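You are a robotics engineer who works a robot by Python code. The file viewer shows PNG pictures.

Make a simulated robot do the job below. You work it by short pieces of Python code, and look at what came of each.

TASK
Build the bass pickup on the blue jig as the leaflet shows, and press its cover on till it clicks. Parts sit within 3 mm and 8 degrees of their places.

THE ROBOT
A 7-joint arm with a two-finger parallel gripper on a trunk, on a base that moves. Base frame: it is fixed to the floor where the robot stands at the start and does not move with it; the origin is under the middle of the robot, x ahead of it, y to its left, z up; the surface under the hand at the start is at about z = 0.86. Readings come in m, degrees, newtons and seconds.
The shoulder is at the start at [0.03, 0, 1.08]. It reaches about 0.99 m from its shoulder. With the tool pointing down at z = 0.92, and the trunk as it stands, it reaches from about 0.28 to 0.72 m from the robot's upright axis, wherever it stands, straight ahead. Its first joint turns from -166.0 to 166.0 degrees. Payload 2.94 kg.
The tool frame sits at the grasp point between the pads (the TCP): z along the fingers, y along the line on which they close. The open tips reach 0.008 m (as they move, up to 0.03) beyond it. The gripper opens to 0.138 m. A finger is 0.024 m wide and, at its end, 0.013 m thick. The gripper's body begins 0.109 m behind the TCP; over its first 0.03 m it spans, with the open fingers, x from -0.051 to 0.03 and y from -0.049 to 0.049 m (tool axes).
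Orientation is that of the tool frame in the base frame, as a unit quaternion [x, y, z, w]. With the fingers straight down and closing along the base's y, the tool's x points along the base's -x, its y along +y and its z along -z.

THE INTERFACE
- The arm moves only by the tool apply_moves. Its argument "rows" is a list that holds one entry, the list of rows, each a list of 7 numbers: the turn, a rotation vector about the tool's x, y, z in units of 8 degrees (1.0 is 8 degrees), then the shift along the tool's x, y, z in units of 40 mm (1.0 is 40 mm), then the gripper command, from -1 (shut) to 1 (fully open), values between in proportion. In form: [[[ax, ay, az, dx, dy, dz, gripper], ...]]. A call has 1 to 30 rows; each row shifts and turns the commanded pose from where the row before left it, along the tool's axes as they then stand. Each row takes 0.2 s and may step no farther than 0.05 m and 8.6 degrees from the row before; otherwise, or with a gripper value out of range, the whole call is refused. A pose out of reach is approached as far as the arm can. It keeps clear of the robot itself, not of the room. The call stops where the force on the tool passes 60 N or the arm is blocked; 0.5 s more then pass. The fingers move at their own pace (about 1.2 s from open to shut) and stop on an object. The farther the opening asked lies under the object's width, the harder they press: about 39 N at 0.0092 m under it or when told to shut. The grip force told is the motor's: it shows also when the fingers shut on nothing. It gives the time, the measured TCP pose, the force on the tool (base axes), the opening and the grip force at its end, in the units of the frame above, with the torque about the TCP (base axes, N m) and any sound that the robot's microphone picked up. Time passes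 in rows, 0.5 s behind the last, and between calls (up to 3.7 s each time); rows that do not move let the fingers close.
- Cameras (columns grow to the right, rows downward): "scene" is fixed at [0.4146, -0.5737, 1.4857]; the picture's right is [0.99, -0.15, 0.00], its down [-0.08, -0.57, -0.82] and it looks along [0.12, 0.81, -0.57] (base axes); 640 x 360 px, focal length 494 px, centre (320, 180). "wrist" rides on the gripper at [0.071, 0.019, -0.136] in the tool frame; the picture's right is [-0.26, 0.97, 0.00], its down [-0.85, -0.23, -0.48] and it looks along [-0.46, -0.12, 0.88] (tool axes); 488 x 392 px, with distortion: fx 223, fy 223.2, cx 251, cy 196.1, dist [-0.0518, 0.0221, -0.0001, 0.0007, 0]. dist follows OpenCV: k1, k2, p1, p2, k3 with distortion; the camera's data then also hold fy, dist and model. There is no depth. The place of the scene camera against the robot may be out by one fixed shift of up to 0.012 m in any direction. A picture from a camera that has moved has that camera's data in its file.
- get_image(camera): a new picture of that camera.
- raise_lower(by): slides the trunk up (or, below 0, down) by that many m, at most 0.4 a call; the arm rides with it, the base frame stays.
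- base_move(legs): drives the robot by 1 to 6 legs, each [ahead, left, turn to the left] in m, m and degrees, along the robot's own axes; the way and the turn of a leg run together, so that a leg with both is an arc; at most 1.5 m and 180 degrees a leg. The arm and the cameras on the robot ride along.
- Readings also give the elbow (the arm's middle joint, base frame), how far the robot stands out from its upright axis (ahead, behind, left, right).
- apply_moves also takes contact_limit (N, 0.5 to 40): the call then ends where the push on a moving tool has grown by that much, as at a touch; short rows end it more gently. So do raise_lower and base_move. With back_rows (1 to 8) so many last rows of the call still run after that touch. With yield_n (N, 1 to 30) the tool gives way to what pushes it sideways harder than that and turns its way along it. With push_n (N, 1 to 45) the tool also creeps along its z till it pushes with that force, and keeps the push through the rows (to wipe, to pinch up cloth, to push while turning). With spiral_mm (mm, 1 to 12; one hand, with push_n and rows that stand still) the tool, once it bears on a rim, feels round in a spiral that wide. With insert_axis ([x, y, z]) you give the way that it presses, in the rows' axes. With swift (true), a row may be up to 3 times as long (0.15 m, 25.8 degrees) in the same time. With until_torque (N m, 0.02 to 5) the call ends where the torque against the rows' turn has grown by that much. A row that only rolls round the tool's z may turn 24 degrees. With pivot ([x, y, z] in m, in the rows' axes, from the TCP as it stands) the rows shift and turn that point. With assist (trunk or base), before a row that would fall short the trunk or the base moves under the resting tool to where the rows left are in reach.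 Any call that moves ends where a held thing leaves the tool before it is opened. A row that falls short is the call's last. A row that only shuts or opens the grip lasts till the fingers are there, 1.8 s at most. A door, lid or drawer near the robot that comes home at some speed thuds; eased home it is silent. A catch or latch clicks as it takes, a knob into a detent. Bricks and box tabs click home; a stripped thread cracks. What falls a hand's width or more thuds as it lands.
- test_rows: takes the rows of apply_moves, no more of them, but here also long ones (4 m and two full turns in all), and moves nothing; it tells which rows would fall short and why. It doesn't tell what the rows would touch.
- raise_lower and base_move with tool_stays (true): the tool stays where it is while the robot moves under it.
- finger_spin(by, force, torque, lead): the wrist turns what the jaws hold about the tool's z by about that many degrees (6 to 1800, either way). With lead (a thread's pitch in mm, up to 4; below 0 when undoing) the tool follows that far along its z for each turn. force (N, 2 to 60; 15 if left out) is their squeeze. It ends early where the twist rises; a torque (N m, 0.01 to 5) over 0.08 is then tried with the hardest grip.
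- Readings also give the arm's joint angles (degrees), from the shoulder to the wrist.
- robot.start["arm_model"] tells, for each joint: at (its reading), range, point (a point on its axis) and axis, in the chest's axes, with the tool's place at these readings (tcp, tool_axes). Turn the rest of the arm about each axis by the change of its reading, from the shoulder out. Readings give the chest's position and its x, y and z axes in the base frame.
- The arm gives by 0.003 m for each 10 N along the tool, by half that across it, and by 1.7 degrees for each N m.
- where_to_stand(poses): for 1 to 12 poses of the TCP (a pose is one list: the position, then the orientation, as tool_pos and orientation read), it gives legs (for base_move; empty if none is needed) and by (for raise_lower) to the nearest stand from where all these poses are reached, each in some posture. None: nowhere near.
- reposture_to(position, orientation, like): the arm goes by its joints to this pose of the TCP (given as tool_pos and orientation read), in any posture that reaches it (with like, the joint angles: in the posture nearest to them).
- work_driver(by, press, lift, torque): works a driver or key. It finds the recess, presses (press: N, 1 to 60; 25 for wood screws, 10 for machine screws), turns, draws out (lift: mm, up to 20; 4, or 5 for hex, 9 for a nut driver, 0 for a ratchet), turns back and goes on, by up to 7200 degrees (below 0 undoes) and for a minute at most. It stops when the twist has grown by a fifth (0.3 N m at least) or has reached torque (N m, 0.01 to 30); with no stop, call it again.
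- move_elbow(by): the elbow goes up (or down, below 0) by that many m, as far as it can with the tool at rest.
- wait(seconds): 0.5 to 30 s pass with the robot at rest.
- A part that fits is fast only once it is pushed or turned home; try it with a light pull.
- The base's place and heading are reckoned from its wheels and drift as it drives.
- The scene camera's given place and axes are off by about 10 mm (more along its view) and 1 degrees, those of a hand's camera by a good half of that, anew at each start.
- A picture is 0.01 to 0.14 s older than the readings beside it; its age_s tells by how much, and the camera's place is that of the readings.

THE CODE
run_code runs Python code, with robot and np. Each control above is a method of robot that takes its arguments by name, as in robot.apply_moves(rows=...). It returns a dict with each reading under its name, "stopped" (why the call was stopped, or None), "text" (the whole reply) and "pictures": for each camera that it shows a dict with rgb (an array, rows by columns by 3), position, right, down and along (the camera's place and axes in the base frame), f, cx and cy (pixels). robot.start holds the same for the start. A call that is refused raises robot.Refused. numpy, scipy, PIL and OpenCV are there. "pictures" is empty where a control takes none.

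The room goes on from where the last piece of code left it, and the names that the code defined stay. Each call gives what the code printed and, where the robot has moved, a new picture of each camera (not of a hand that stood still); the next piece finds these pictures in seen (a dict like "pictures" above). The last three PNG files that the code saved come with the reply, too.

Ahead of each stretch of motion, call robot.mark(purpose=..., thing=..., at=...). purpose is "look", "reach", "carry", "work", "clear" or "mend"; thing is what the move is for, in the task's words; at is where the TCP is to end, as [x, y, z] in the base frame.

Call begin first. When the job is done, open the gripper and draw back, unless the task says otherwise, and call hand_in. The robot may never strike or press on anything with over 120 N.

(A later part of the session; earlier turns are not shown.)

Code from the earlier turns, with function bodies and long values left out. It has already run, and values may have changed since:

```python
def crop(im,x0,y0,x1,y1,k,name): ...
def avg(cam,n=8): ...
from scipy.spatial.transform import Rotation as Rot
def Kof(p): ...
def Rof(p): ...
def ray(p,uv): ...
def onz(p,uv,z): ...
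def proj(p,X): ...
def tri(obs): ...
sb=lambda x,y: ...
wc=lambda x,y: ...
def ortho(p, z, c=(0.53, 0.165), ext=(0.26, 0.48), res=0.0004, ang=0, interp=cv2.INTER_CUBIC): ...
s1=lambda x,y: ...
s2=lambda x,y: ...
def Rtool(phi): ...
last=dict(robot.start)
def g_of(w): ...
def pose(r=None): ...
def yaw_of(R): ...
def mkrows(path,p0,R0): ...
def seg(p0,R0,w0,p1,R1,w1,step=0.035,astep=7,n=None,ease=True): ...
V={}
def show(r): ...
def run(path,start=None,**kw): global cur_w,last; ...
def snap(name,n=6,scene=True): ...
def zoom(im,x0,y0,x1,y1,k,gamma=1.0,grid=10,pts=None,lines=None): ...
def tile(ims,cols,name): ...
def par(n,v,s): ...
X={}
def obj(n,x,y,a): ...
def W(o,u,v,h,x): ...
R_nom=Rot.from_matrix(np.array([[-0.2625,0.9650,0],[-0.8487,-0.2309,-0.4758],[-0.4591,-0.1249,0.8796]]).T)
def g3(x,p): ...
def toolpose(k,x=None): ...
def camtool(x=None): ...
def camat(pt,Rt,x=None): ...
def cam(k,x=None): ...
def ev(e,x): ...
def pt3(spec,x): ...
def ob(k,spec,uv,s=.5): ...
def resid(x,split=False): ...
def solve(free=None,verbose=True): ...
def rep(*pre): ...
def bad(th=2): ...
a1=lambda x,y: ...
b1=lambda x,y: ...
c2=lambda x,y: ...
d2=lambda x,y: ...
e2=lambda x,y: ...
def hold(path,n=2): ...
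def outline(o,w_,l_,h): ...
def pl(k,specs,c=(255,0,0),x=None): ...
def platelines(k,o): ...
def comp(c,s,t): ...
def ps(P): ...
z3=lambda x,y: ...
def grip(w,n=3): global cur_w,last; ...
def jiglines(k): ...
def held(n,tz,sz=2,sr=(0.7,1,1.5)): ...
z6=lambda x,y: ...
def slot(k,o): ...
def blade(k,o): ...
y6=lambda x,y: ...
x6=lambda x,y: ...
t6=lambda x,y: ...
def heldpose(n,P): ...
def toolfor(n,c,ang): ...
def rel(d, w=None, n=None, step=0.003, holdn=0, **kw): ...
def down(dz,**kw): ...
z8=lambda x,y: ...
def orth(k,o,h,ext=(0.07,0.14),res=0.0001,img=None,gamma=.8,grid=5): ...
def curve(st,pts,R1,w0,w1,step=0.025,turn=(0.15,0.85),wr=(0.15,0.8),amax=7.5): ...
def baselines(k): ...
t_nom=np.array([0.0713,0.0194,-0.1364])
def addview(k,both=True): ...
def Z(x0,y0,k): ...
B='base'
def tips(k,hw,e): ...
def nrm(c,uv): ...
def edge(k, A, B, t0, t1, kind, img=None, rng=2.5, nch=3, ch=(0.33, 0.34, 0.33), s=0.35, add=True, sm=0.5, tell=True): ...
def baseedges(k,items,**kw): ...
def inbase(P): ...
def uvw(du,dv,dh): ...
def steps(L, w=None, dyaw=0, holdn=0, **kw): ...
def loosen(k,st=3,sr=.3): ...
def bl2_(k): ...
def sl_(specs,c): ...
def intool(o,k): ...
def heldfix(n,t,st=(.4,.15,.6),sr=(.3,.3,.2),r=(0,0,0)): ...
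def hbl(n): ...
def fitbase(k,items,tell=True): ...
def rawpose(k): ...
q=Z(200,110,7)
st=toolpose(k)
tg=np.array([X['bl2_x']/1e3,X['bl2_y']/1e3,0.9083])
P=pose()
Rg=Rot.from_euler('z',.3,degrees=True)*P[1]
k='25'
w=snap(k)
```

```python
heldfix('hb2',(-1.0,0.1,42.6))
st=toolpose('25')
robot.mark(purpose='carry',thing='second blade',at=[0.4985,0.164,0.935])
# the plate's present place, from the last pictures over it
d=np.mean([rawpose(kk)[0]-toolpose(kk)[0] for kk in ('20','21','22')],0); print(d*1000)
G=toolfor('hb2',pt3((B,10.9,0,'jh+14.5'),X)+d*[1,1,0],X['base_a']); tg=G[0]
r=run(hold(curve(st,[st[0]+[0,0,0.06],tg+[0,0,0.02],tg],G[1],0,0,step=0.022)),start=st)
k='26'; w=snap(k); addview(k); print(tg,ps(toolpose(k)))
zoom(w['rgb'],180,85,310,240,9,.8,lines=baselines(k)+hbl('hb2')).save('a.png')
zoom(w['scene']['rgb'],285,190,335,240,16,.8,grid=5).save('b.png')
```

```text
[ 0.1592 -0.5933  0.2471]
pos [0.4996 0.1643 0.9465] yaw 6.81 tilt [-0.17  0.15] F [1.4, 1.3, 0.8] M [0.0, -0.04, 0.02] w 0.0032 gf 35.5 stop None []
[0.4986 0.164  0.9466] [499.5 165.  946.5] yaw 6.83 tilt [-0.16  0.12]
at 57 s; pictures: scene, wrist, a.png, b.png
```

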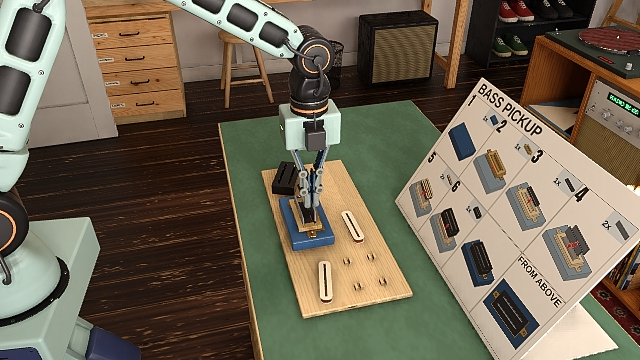

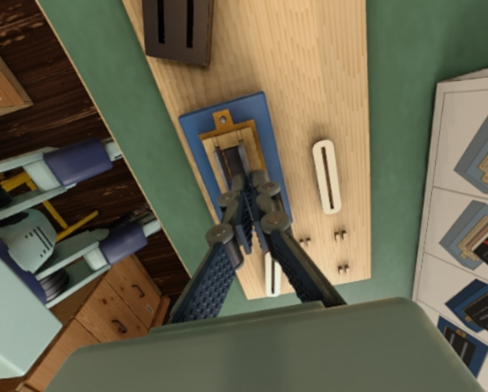

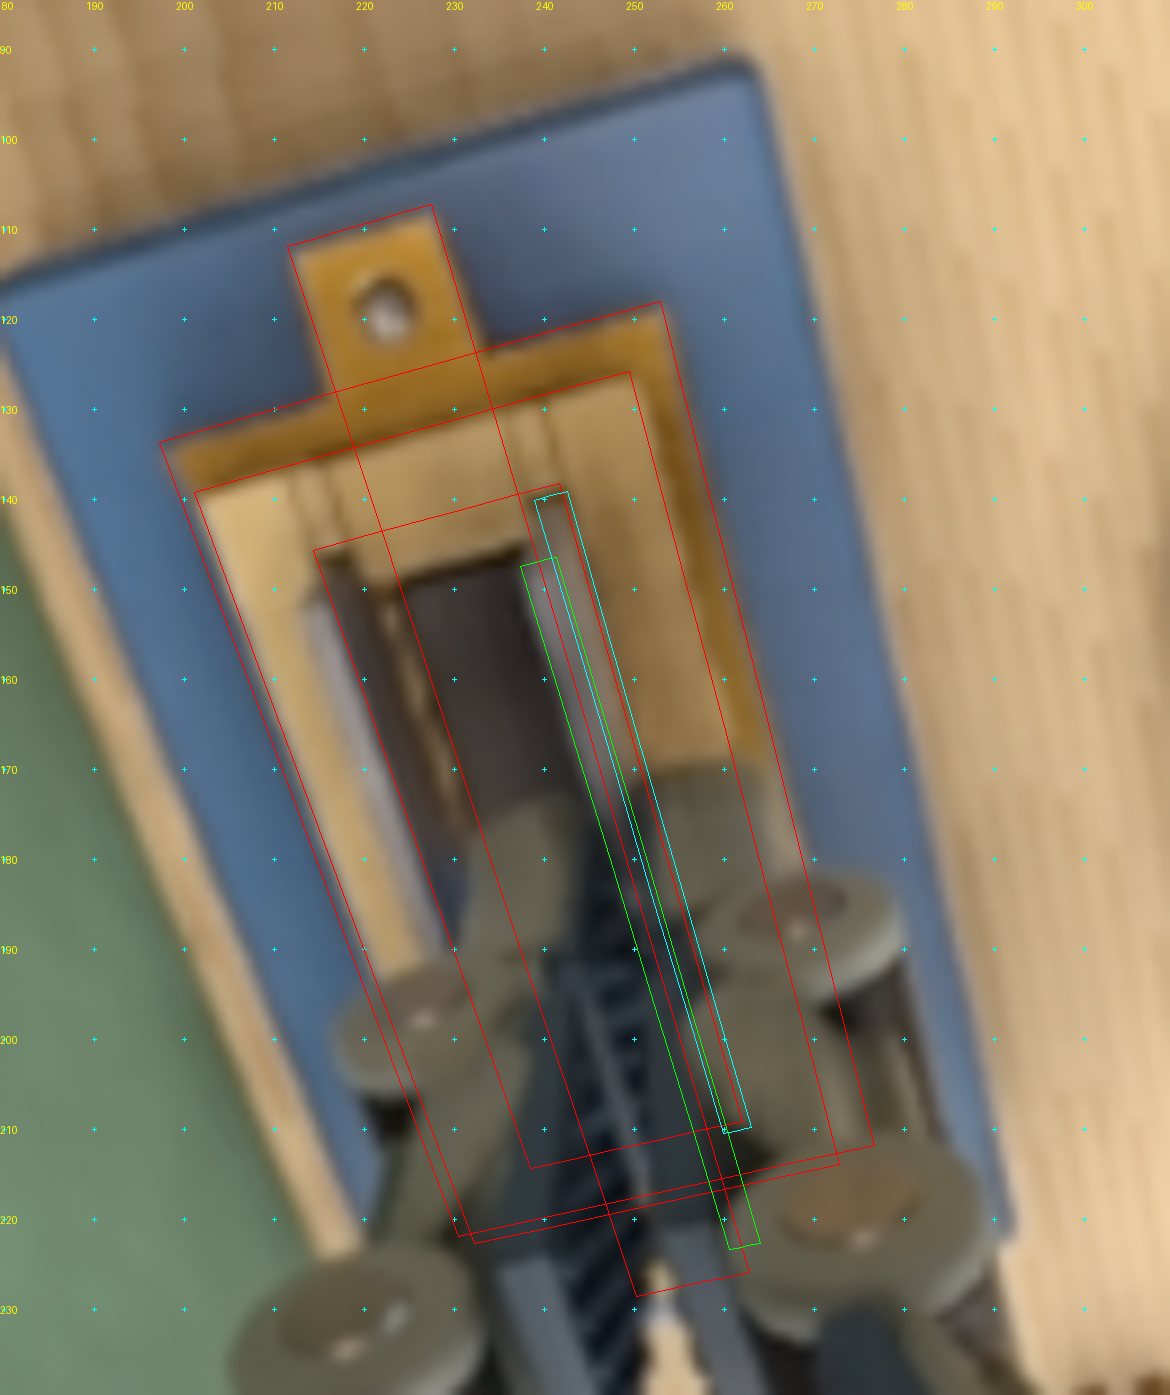

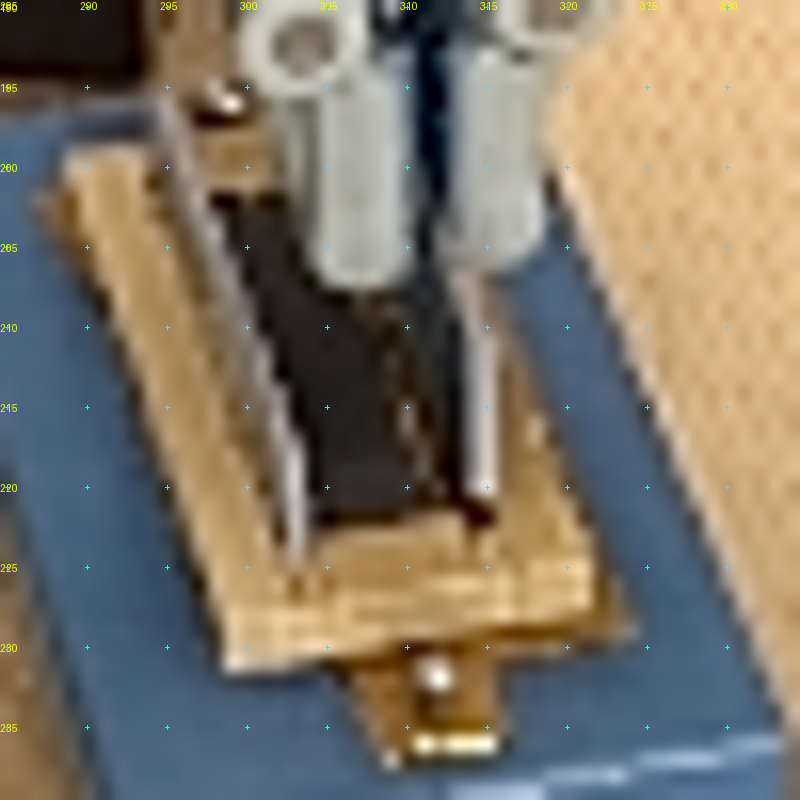

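```python
IT2=[('o-',.35,.95,3),('f+',.6,.95,2),('fe',.05,.3,1),('fe',.7,.95,1),('ee',.2,.8,1),('e-',.2,.8,1),('e+',.2,.8,1),('oe',.1,.9,2),('me',.2,.8,1)]
fitbase('26',IT2); print(inbase(heldpose('hb2',toolpose('26'))))
tile([zoom(w['rgb'],205,125,255,180,14,.6,lines=hbl('hb2')+baselines('26')[3:]+[pl('26',outline(B,'mw','ml','jh+fh'))],grid=5),zoom(w['rgb'],205,125,255,180,14,.6,grid=0)],2,'a.png')
```

```text
[('o-', [-0.0, -0.1, -0.2]), ('f+', [0.1, 0.1]), ('fe', [-0.1]), ('fe', [-0.2]), ('ee', [0.2]), ('e-', [-0.3]), ('e+', [0.4]), ('oe', [0.1, -0.0]), ('me', [-0.1])]
u 11.86 v 0.97 h 14.20 yaw 0.10 tilt [-0.14  0.14]
at 57 s; pictures: a.png
```

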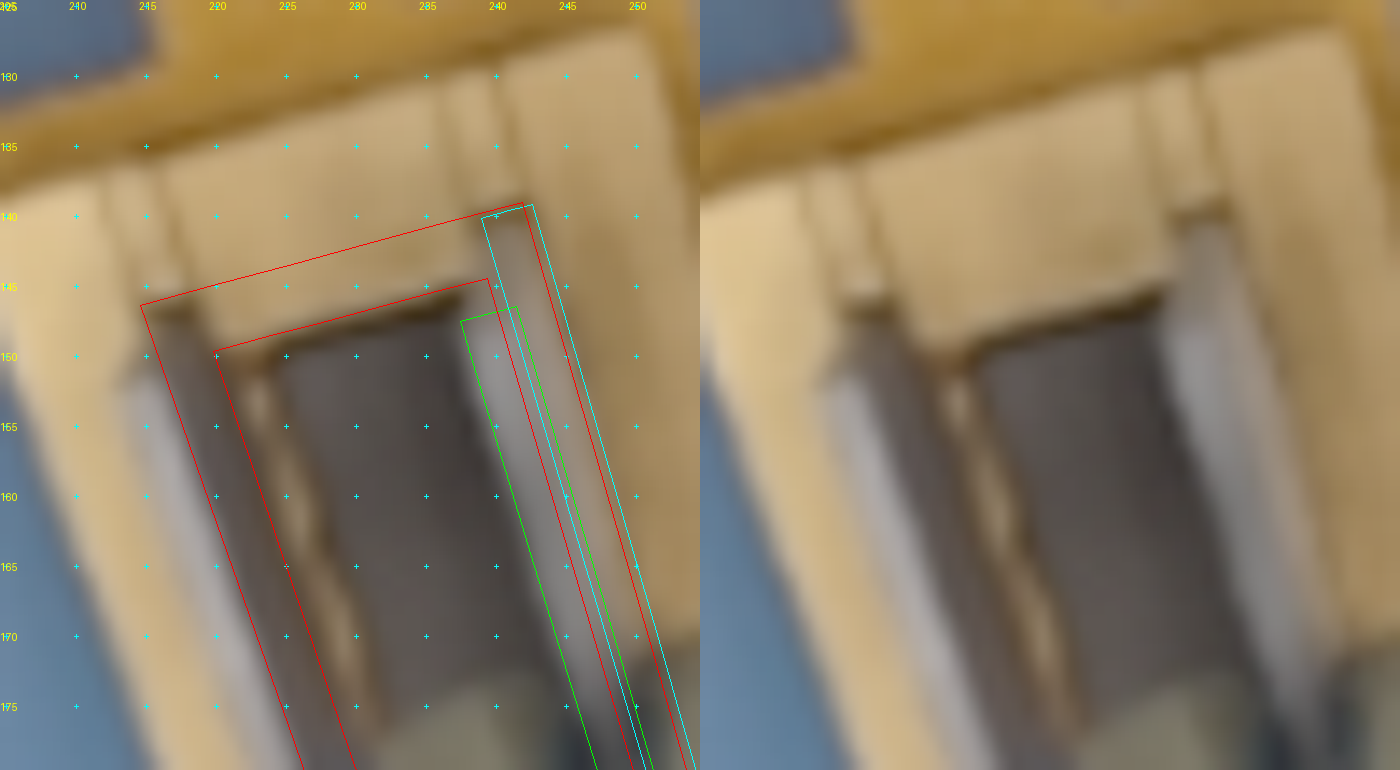

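```python
r=steps([(-.5,-.45,-.9),(-.9,-.9,-1.8)],holdn=2)
k='27'; w=snap(k); addview(k); fitbase(k,IT2,False); print(inbase(heldpose('hb2',toolpose(k))))
def uvh(n,k):
    return Rot.from_euler('z',-X['base_a'],degrees=True).apply(heldpose(n,toolpose(k))[0]-pt3((B,0,0,'jh'),X))*1000
e=uvh('hb2',k)-[10.9,0,0]
if abs(e[0])<.45 and abs(e[1])<.6:
    r=steps([(-e[0]*.7,-e[1]*.7,-1.5*i) for i in range(1,10)],contact_limit=5)
    k='28'; w=snap(k); addview(k); fitbase(k,IT2,False); print(inbase(heldpose('hb2',toolpose(k))))
tile([zoom(w['rgb'],205,125,255,180,13,.6,lines=hbl('hb2')+baselines(k)[3:],grid=5),zoom(w['scene']['rgb'],290,200,325,235,20,.8,grid=5)],2,'a.png')
```

```text
pos [0.4973 0.1623 0.9453] yaw 6.81 tilt [-0.3  -0.34] F [0.1, 0.0, 0.0] M [-0.01, -0.04, 0.01] w 0.0032 gf 36.0 stop None []
u 10.93 v -1.38 h 13.19 yaw 0.12 tilt [-0.37 -0.27]
at 58 s; pictures: scene, wrist, a.png
```

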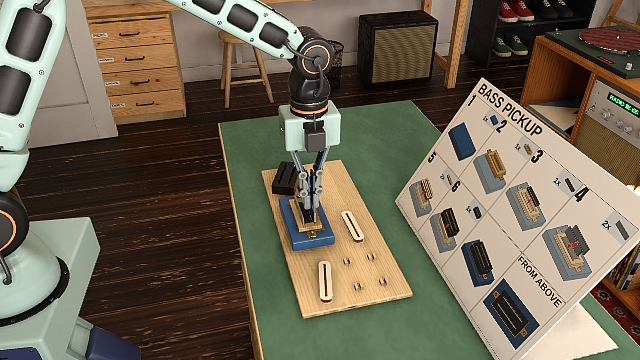

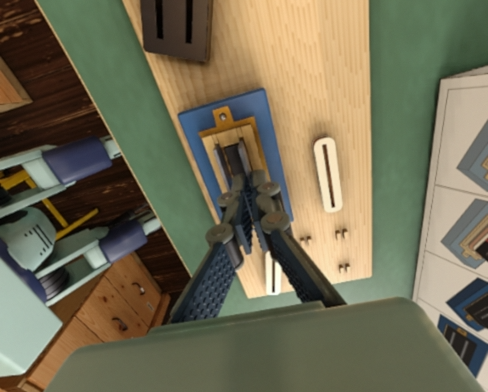

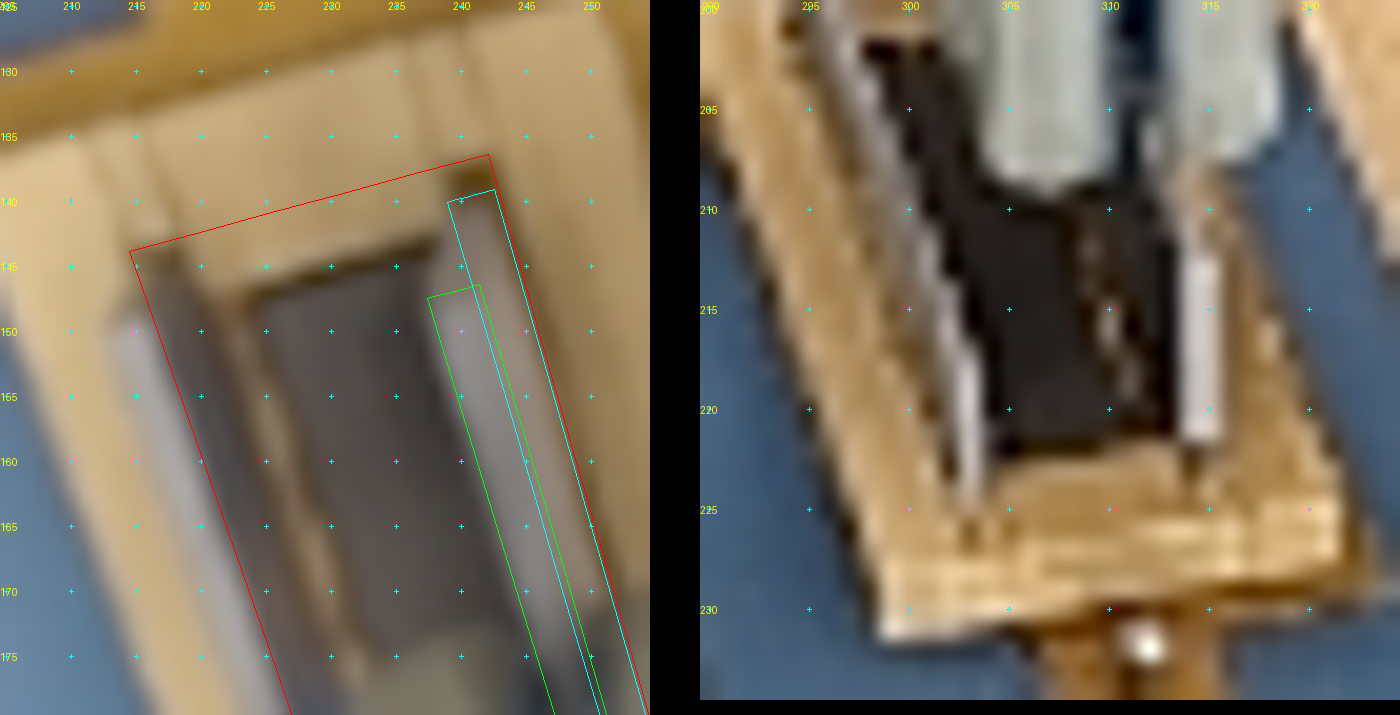

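```python
print(last['joint angles'])
r=steps([(0,.5,-.3),(0,1.0,-.6)],holdn=2); print(r['joint angles'])
k='28'; w=snap(k); addview(k); fitbase(k,IT2,False); print(inbase(heldpose('hb2',toolpose(k))))
e=uvh('hb2',k)-[10.9,0,0]
if abs(e[0])<.45 and abs(e[1])<.7:
    r=steps([(0,0,-1.5*i) for i in range(1,10)],contact_limit=5)
    k='29'; w=snap(k); addview(k); fitbase(k,IT2,False); print(inbase(heldpose('hb2',toolpose(k))))
tile([zoom(w['rgb'],205,125,255,180,13,.6,lines=hbl('hb2')+baselines(k)[3:],grid=5),zoom(w['scene']['rgb'],290,200,325,235,20,.8,grid=5)],2,'a.png')
```

```text
[-30.0, 26.8, -13.9, 98.4, 7.2, 56.1, 96.7]
pos [0.4974 0.1625 0.9454] yaw 6.81 tilt [-0.3  -0.34] F [1.3, -0.3, -0.9] M [-0.02, -0.01, 0.0] w 0.0032 gf 35.8 stop None []
[-30.1, 26.8, -13.9, 98.4, 7.2, 56.0, 96.7]
u 11.01 v -1.24 h 13.30 yaw 0.14 tilt [-0.35 -0.26]
at 59 s; pictures: scene, wrist, a.png
```

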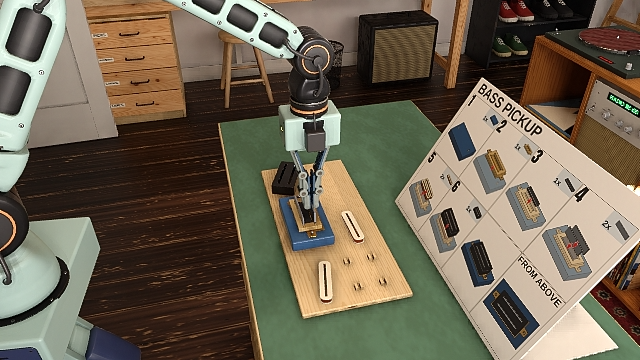

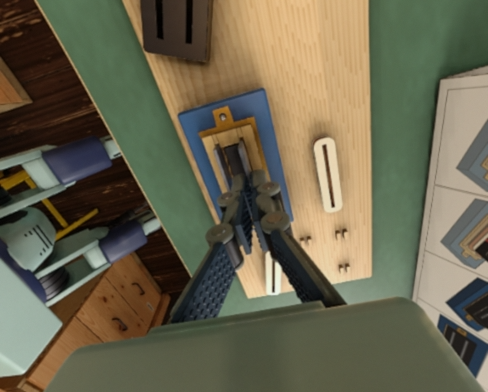

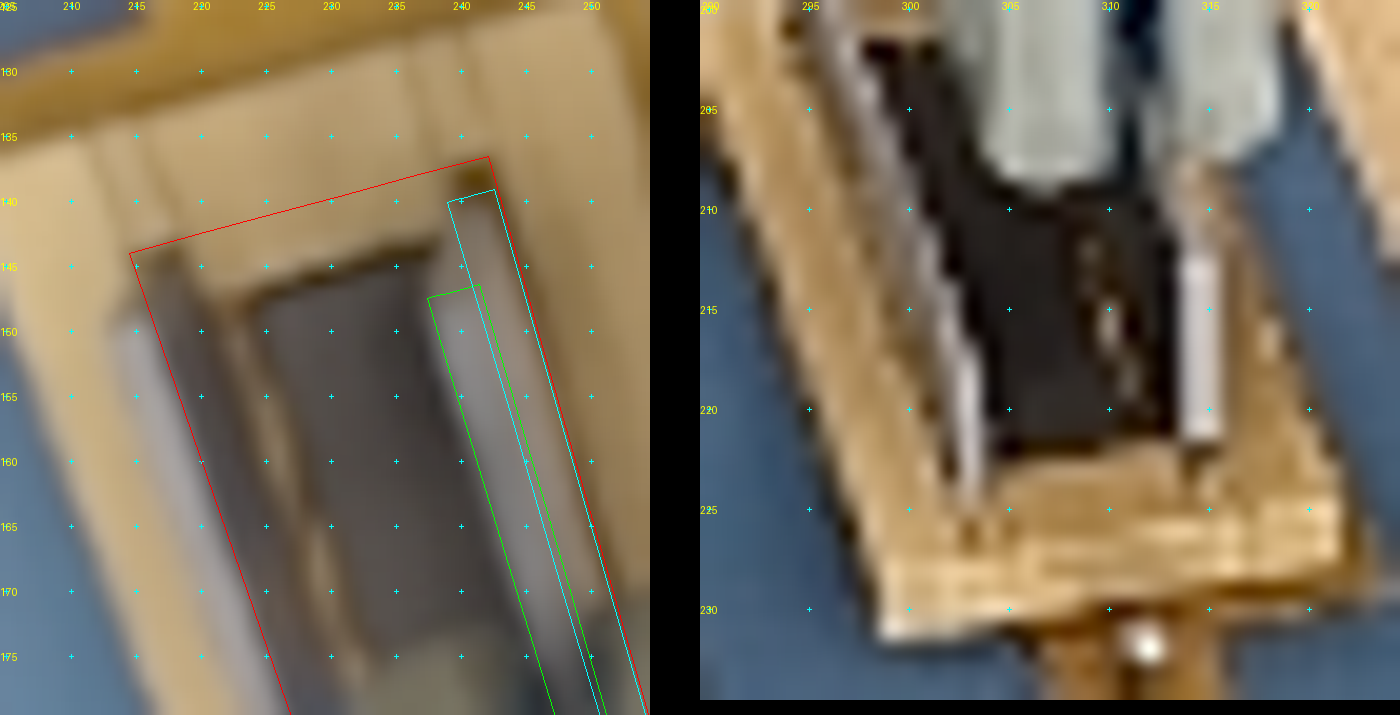

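```python
r=robot.wait(seconds=1.0); last=r; show(r); print(r['joint angles'])
k='29'; w=snap(k); addview(k); fitbase(k,IT2,False); print(inbase(heldpose('hb2',toolpose(k))))
```

```text
pos [0.4973 0.1625 0.9454] yaw 6.81 tilt [-0.3  -0.34] F [0.2, -0.1, 1.2] M [0.01, 0.0, -0.01] w 0.0032 gf 36.0 stop None []
[-30.1, 26.8, -13.9, 98.4, 7.2, 56.0, 96.7]
u 11.01 v -1.21 h 13.30 yaw 0.13 tilt [-0.35 -0.26]
at 60 s; pictures: scene, wrist
```

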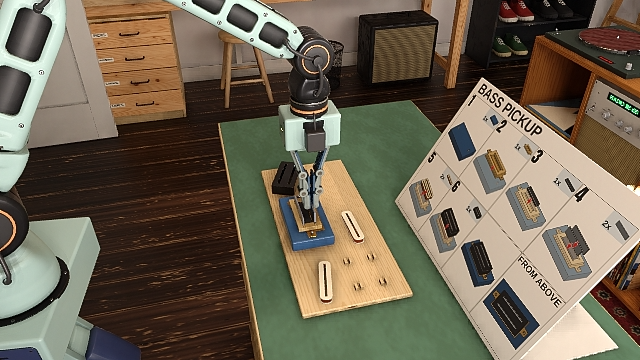

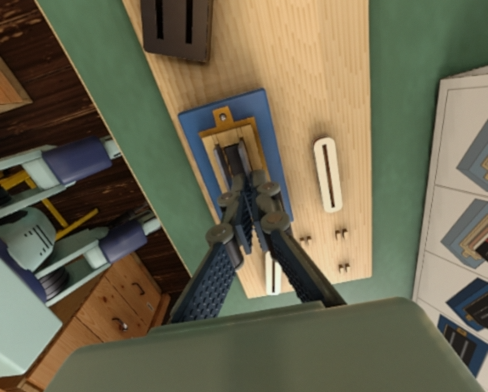

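```python
r=steps([(0,.33,-.3),(0,.66,-.6),(0,1.0,-.9)],holdn=2); print(r['joint angles'])
k='30'; w=snap(k); addview(k); fitbase(k,IT2,False); print(inbase(heldpose('hb2',toolpose(k))))
e=uvh('hb2',k)-[10.9,0,0]
if abs(e[0])<.6 and abs(e[1])<.75:
    r=steps([(0,0,-1.5*i) for i in range(1,10)],contact_limit=5)
    k='31'; w=snap(k); addview(k); fitbase(k,IT2,False); print(inbase(heldpose('hb2',toolpose(k))))
tile([zoom(w['rgb'],205,125,255,180,13,.6,lines=hbl('hb2')+baselines(k)[3:],grid=5),zoom(w['scene']['rgb'],290,200,325,235,20,.8,grid=5)],2,'a.png')
```

```text
pos [0.4972 0.1634 0.9441] yaw 6.81 tilt [-0.3  -0.34] F [0.4, -0.3, -0.5] M [0.0, -0.01, 0.0] w 0.0032 gf 35.6 stop None []
[-30.1, 26.9, -13.9, 98.4, 7.2, 55.9, 96.8]
u 10.62 v -0.30 h 11.62 yaw 0.03 tilt [-0.3  -0.31]
pos [0.4976 0.1646 0.9346] yaw 6.81 tilt [-0.3  -0.34] F [-0.8, 0.2, 0.5] M [0.04, 0.03, -0.02] w 0.0032 gf 36.0 stop stopped in row 9: the force on the tool changed by as much as was asked; the commanded pose now lies on the row's line, as far along as the tool got []
u 10.88 v -0.28 h 2.47 yaw 0.08 tilt [-0.28 -0.3 ]
at 64 s; pictures: scene, wrist, a.png
```

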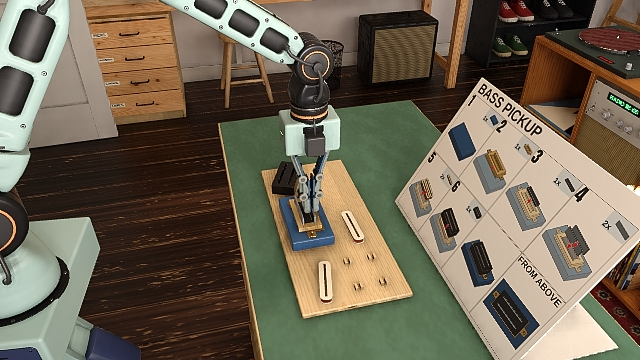

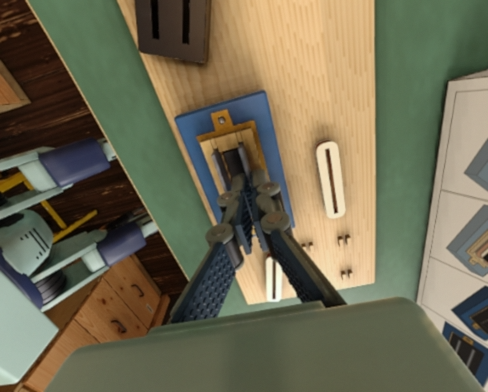

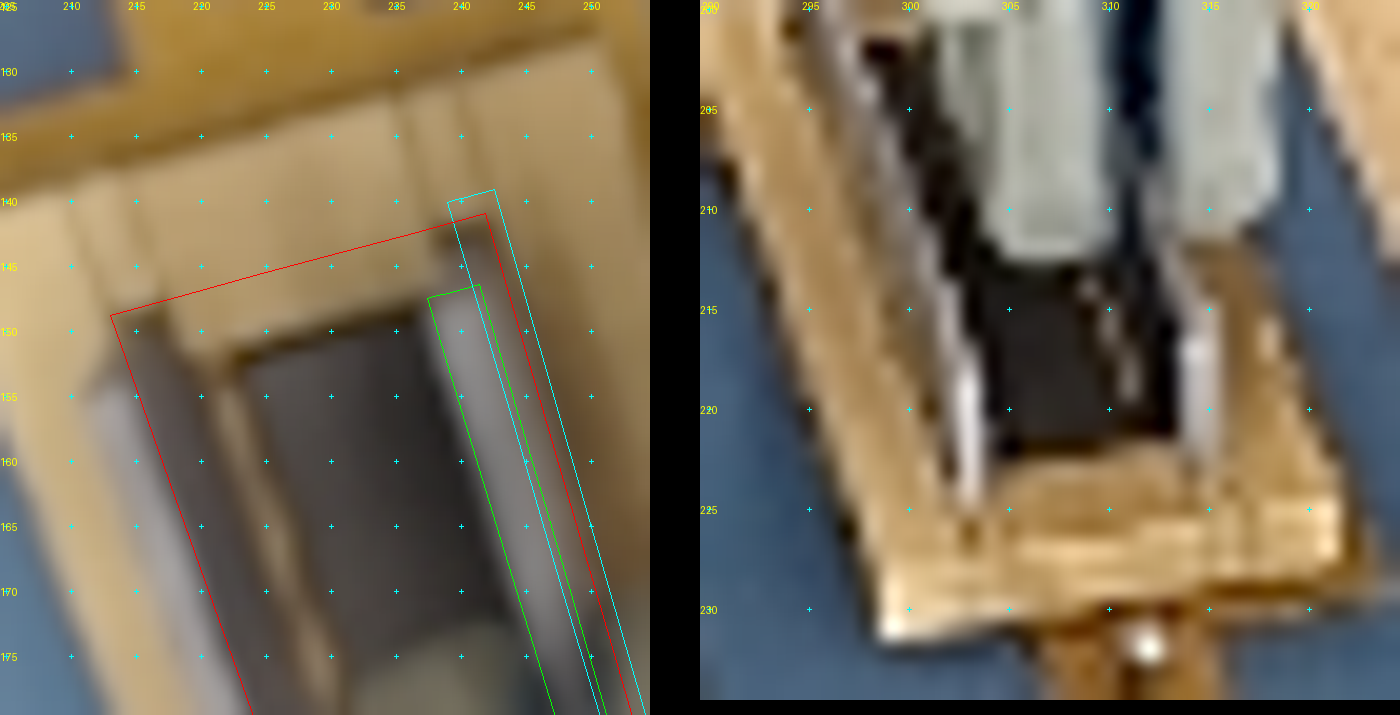

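```python
robot.mark(purpose='clear',thing='second blade',at=[0.498,0.164,0.96])
r=grip(0.009,1)
P=pose()
r=run([(P[0]+[0,0,0.006],P[1],0.009),(P[0]+[0,0,0.015],P[1],0.009),(P[0]+[0.001,0,0.024],P[1],0.009),(P[0]+[0.004,-0.001,0.029],P[1],0.034),(P[0]+[0.004,-0.001,0.029],P[1],0.034)],start=P)
k='32'; w=snap(k); addview(k,False); fitbase(k,IT2)
for n,s in (('bm',-1),('bp',1)):
    par(n+'_u1',s*10.9,1.5);par(n+'_u2',s*10.9,1.5);par(n+'_v',0,1)
def bt(n): return (B,n+'_u2',n+'_v-bll','jh+pt+blh'),(B,n+'_u1',n+'_v+bll','jh+pt+blh')
zoom(w['rgb'],185,95,295,225,10,.8,lines=[pl(k,list(bt(n))) for n in ('bm','bp')]+baselines(k)[1:2]).save('a.png')
zoom(w['scene']['rgb'],285,185,335,240,16,.8,grid=5).save('b.png')
```

```text
pos [0.4976 0.1645 0.9345] yaw 6.81 tilt [-0.23 -0.26] F [0.4, 0.6, 0.7] M [-0.02, 0.03, -0.01] w 0.0079 gf 0.0 stop None []
pos [0.5023 0.1631 0.9632] yaw 6.81 tilt [-0.23 -0.26] F [0.4, 1.1, 0.6] M [-0.06, 0.03, 0.0] w 0.034 gf 0.1 stop None []
[('o-', [-0.1, -0.1, -0.1]), ('f+', [0.1, 0.1]), ('fe', [-0.0]), ('fe', [-0.2]), ('ee', [0.2]), ('e-', [-0.3]), ('e+', [0.3]), ('oe', [0.1, 0.1]), ('me', [-0.1])]
at 66 s; pictures: scene, wrist, a.png, b.png
```

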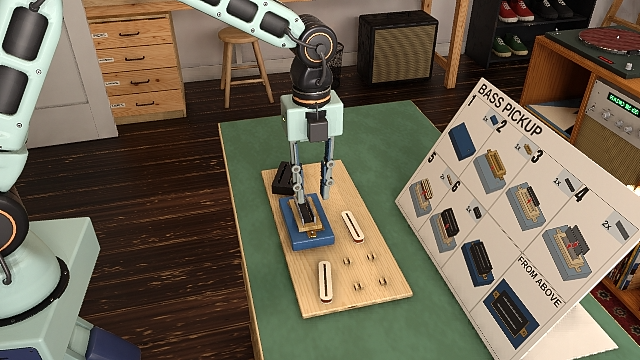

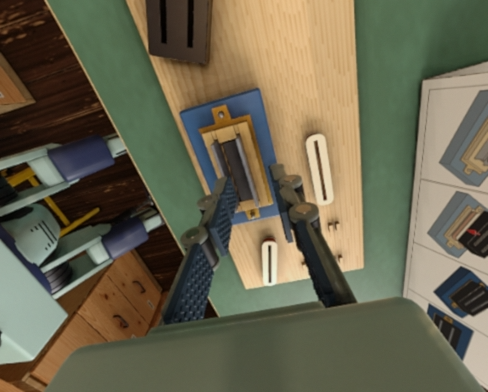

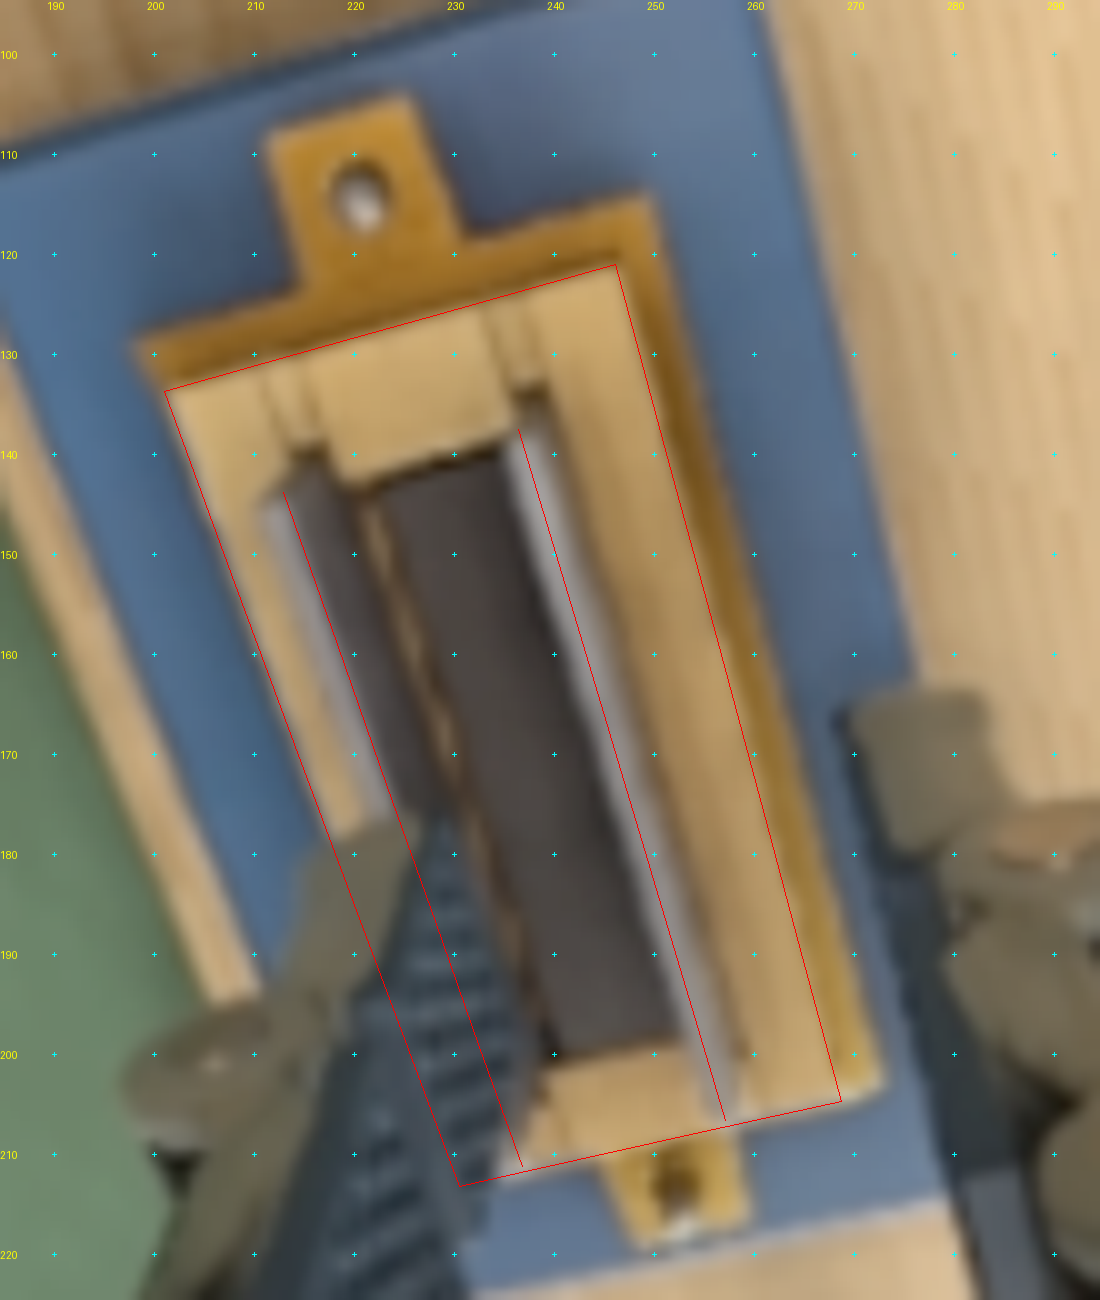

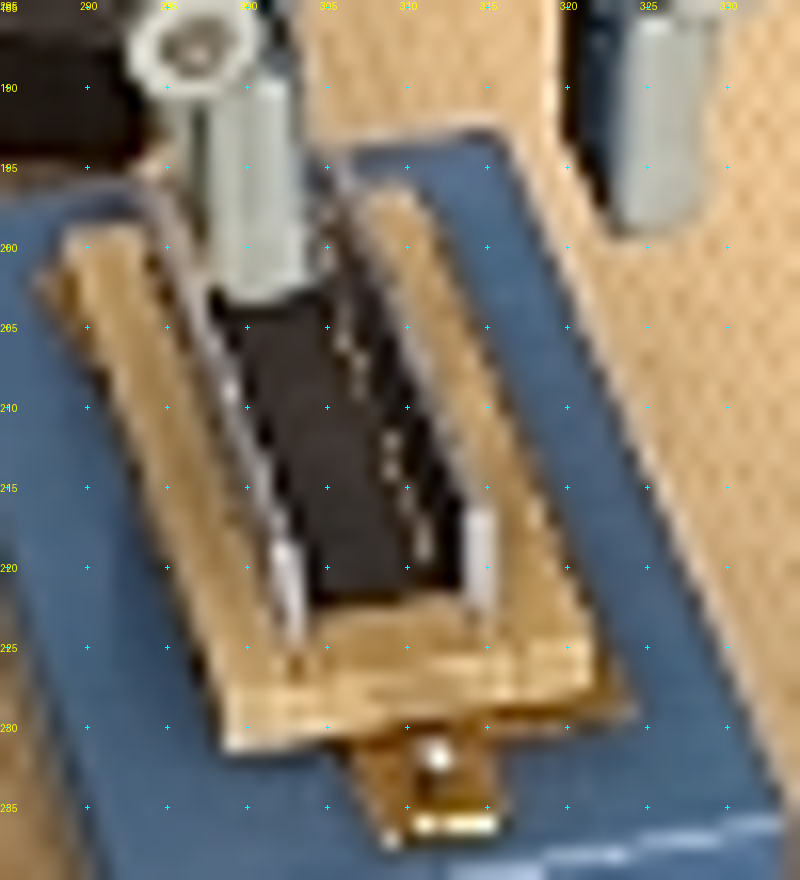

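```python
k='32'
edge(k,*bt('bp'),.05,.95,'max',ch=(-.7,0,1),sm=1,nch=4)
edge(k,*bt('bm'),.56,.97,'max',ch=(-.7,0,1),sm=1,nch=2)
q=Z(185,95,10)
ob(k,bt('bp')[1],q(520,437),.7); ob(k,bt('bp')[0],q(725,1125),.7); ob(k,bt('bm')[1],q(275,500),.7); ob(k,bt('bm')[0],q(512,1175),1)
solve(['bm_','bp_'],False); rep('bm_','bp_')
st=rawpose(k)
robot.mark(purpose='reach',thing='first bobbin',at=[0.577,0.139,0.904])
tg=np.array([X['bobA_x']/1e3,X['bobA_y']/1e3,0.922])
r=run(hold(curve(st,[tg+[0,0,0.04],tg],Rtool(X['bobA_a']),0.034,0.036,step=0.022)),start=st)
k='33'; w=snap(k); addview(k); print(tg,ps(toolpose(k)))
zoom(w['rgb'],90,100,310,270,7,.8,lines=[slot(k,'bobA')]+[pl(k,list(bt(n))) for n in ('bm','bp')]+baselines(k)[1:2]).save('a.png')
```

```text
32 ('base', 'bp_u2', 'bp_v-bll', 'jh+pt+blh') ('base', 'bp_u1', 'bp_v+bll', 'jh+pt+blh') [np.float64(0.15), np.float64(0.1), np.float64(-0.05), np.float64(-0.2)]
32 ('base', 'bm_u2', 'bm_v-bll', 'jh+pt+blh') ('base', 'bm_u1', 'bm_v+bll', 'jh+pt+blh') [np.float64(-1.3), np.float64(-1.4)]
bm_u1=-12.13±0.31; bm_u2=-12.00±0.74; bm_v=-0.38±0.48; bp_u1=10.75±0.29; bp_u2=11.03±0.32; bp_v=-0.50±0.44
pos [0.5765 0.1391 0.9205] yaw 8.35 tilt [0.07 0.09] F [0.2, -0.2, -0.2] M [0.02, 0.0, -0.01] w 0.0357 gf 0.0 stop None []
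[0.5766 0.1393 0.922 ] [576.8 139.4 920.8] yaw 8.34 tilt [0.07 0.06]
at 68 s; pictures: scene, wrist, a.png
```

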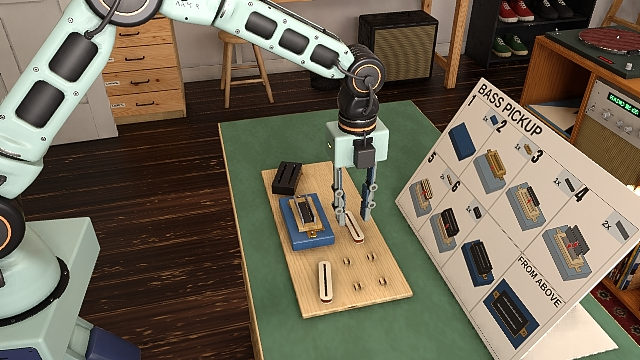

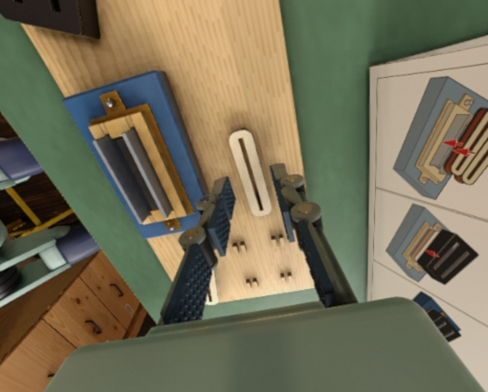

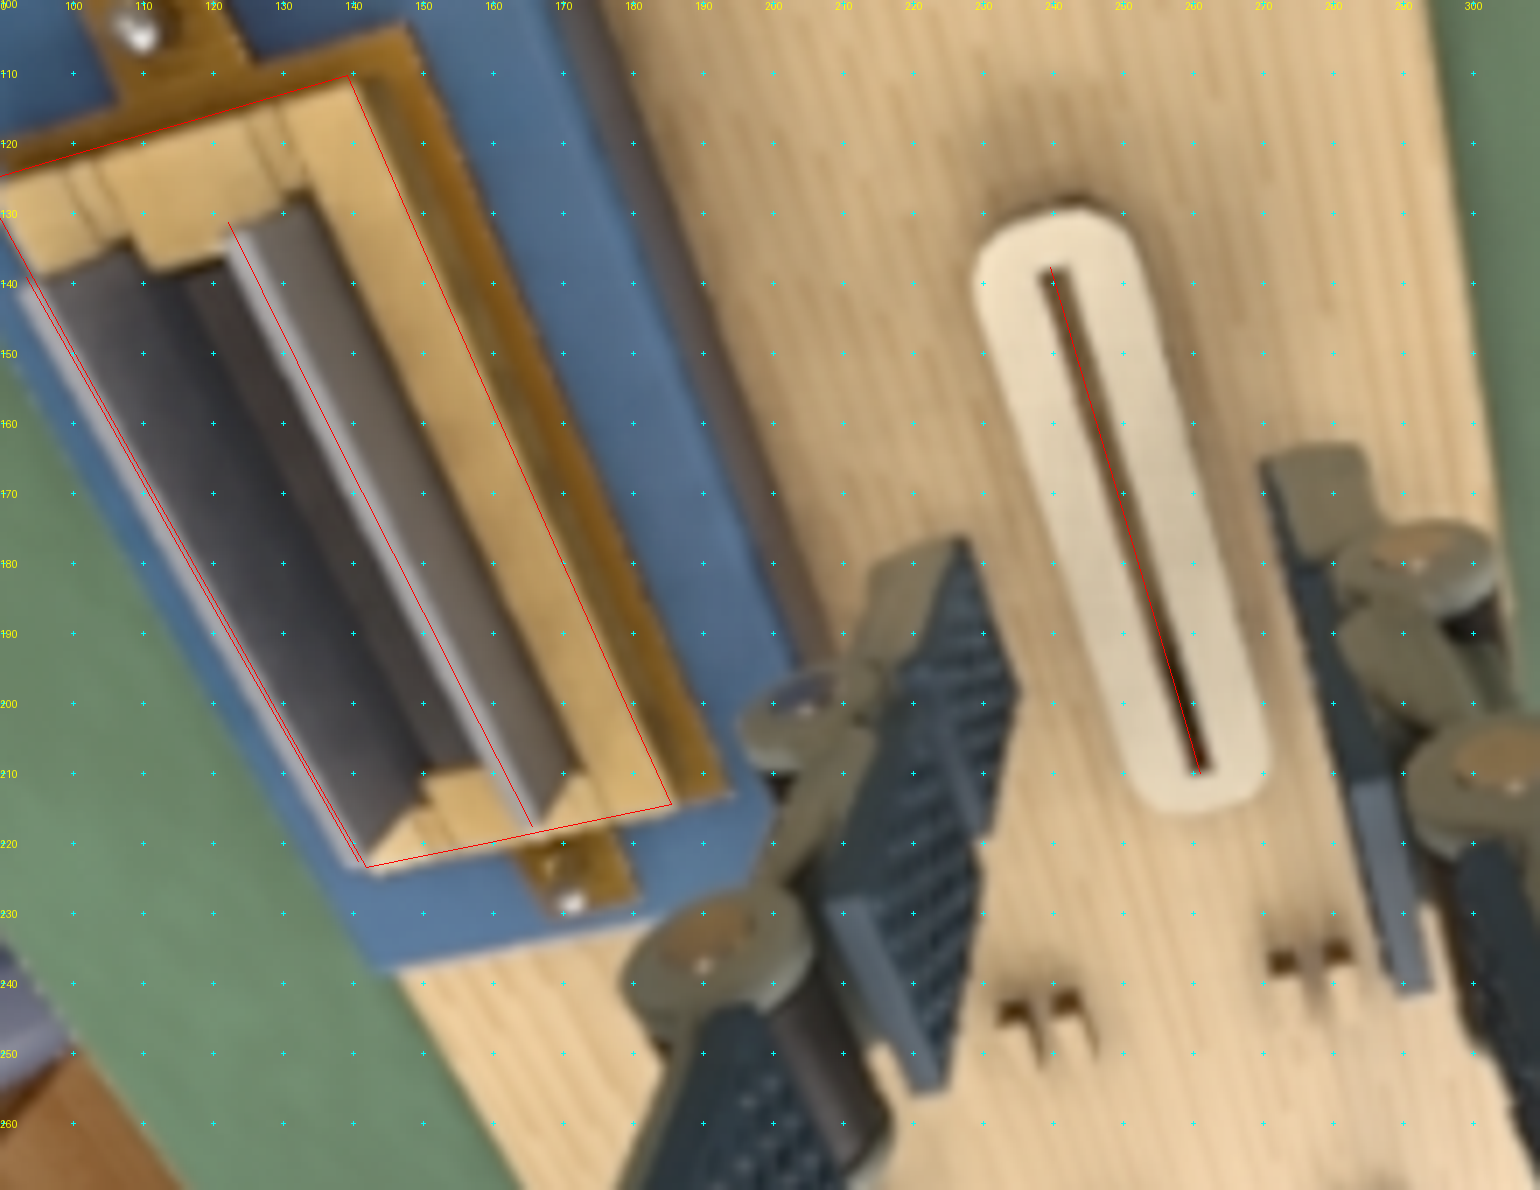

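```python
st=toolpose('33')
tg=np.array([X['bobA_x']/1e3,X['bobA_y']/1e3,0.9045])
r=run(hold(seg(*st,0.036,tg,st[1],0.028,step=0.006),1),start=st)
print(r['tool_pos'])
if abs(r['tool_pos'][2]-0.9043)<0.0016:
    r=grip(0.012,2)
k='34'; w=snap(k); addview(k); print(ps(toolpose(k)),intool('bobA',k))
zoom(w['rgb'],205,115,295,240,9,.8,lines=[slot(k,'bobA'),pl('T',[('tool',37.4,0,26.4),('tool',-37.4,0,26.4)],(0,255,0))]).save('a.png')
```

```text
pos [0.5754 0.1386 0.9053] yaw 8.35 tilt [0.07 0.09] F [0.1, 0.5, -0.6] M [0.02, 0.0, -0.04] w 0.0275 gf 0.0 stop None []
[0.5754, 0.1386, 0.9053]
pos [0.5753 0.1386 0.9052] yaw 8.35 tilt [0.07 0.09] F [0.6, -1.0, -0.1] M [0.0, -0.02, 0.0] w 0.0209 gf 30.9 stop None []
[575.7 138.7 904.7] yaw 8.44 tilt [-0.03  0.02] (array([ 0.3941,  0.9934, 38.4455]), np.float64(0.026995552544606838))
at 71 s; pictures: scene, wrist, a.png
```

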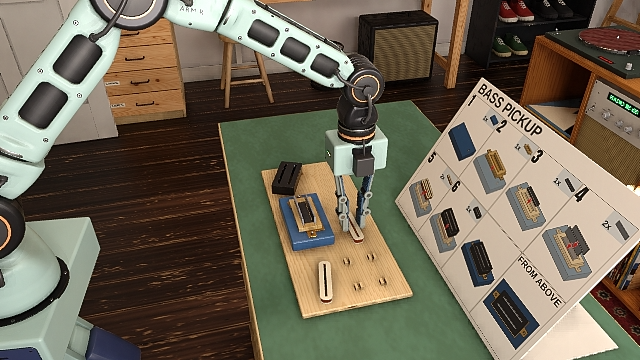

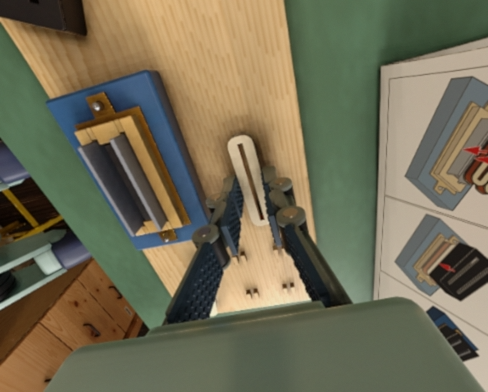

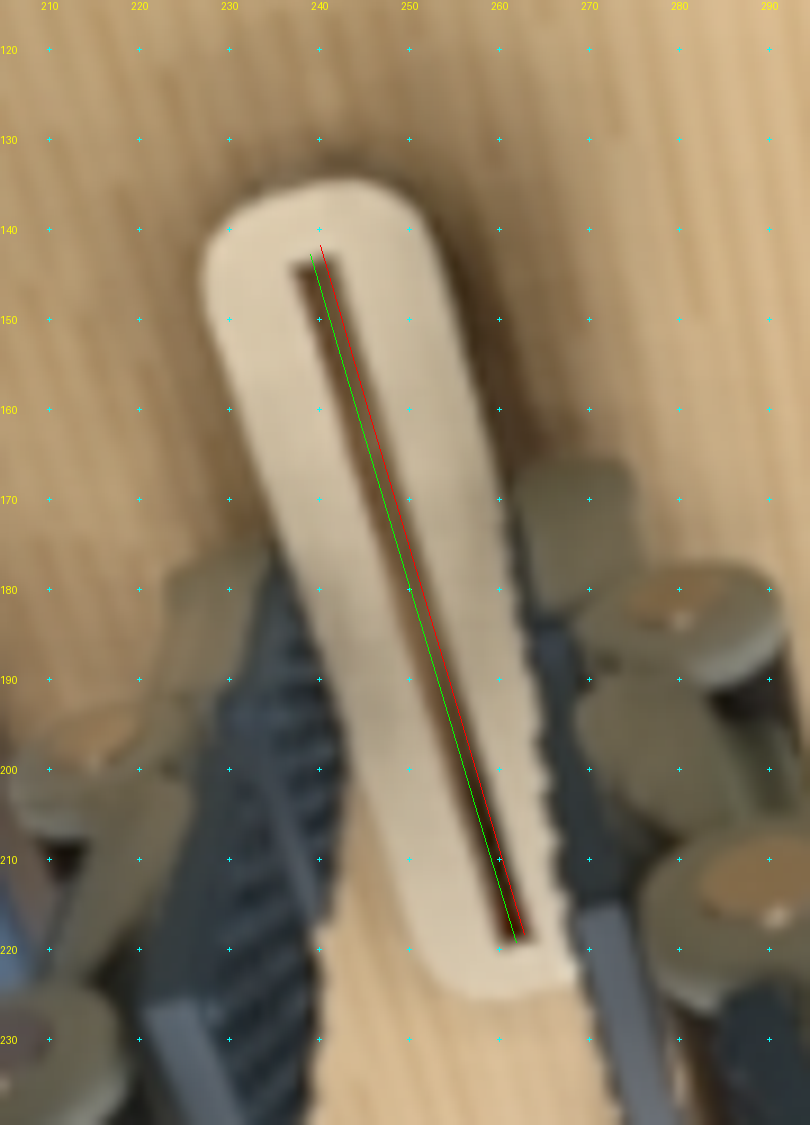

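```python
heldfix('hA',(0,0,38.5),st=(1,.3,.6),sr=(.5,.5,.4))
st=rawpose('34')
robot.mark(purpose='carry',thing='first bobbin',at=[0.4985,0.163,0.946])
d=np.mean([rawpose(kk)[0]-toolpose(kk)[0] for kk in ('26','27','30','31','32')],0); print(d*1000)
G=toolfor('hA',pt3((B,10.9,-.5,'jh+27.5'),X)+d*[1,1,0],X['base_a']); tg=G[0]
r=run(hold(curve(st,[st[0]+[0,0,0.072],tg+[0,0,0.018],tg],G[1],0.012,0.012,step=0.018)),start=st)
k='35'; w=snap(k); addview(k); print(tg,ps(toolpose(k))); fitbase(k,IT2[:-1])
def hs(n): return ('held:'+n,0,'-bsl','bh'),('held:'+n,0,'bsl','bh')
zoom(w['rgb'],190,95,295,240,9,.8,lines=[pl('T',list(hs('hA')),(0,255,0))]+[pl(k,list(bt(n))) for n in ('bm','bp')]+baselines(k)[1:2]).save('a.png')
zoom(w['scene']['rgb'],285,185,335,240,16,.8,grid=5).save('b.png')
```

```text
[-0.5897 -0.4843  0.1696]
pos [0.4995 0.1621 0.9566] yaw 6.32 tilt [0.16 0.01] F [-0.2, -0.1, -0.9] M [-0.02, 0.0, 0.01] w 0.0209 gf 31.2 stop None []
[0.4981 0.1627 0.9555] [499.6 162.3 956.3] yaw 6.40 tilt [0.09 0.07]
[('o-', [-0.2, -0.0, -0.1]), ('f+', [0.1, 0.0]), ('fe', [-0.1]), ('fe', [-0.3]), ('ee', [0.2]), ('e-', [-0.3]), ('e+', [0.3]), ('oe', [0.2, 0.0])]
at 74 s; pictures: scene, wrist, a.png, b.png
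```

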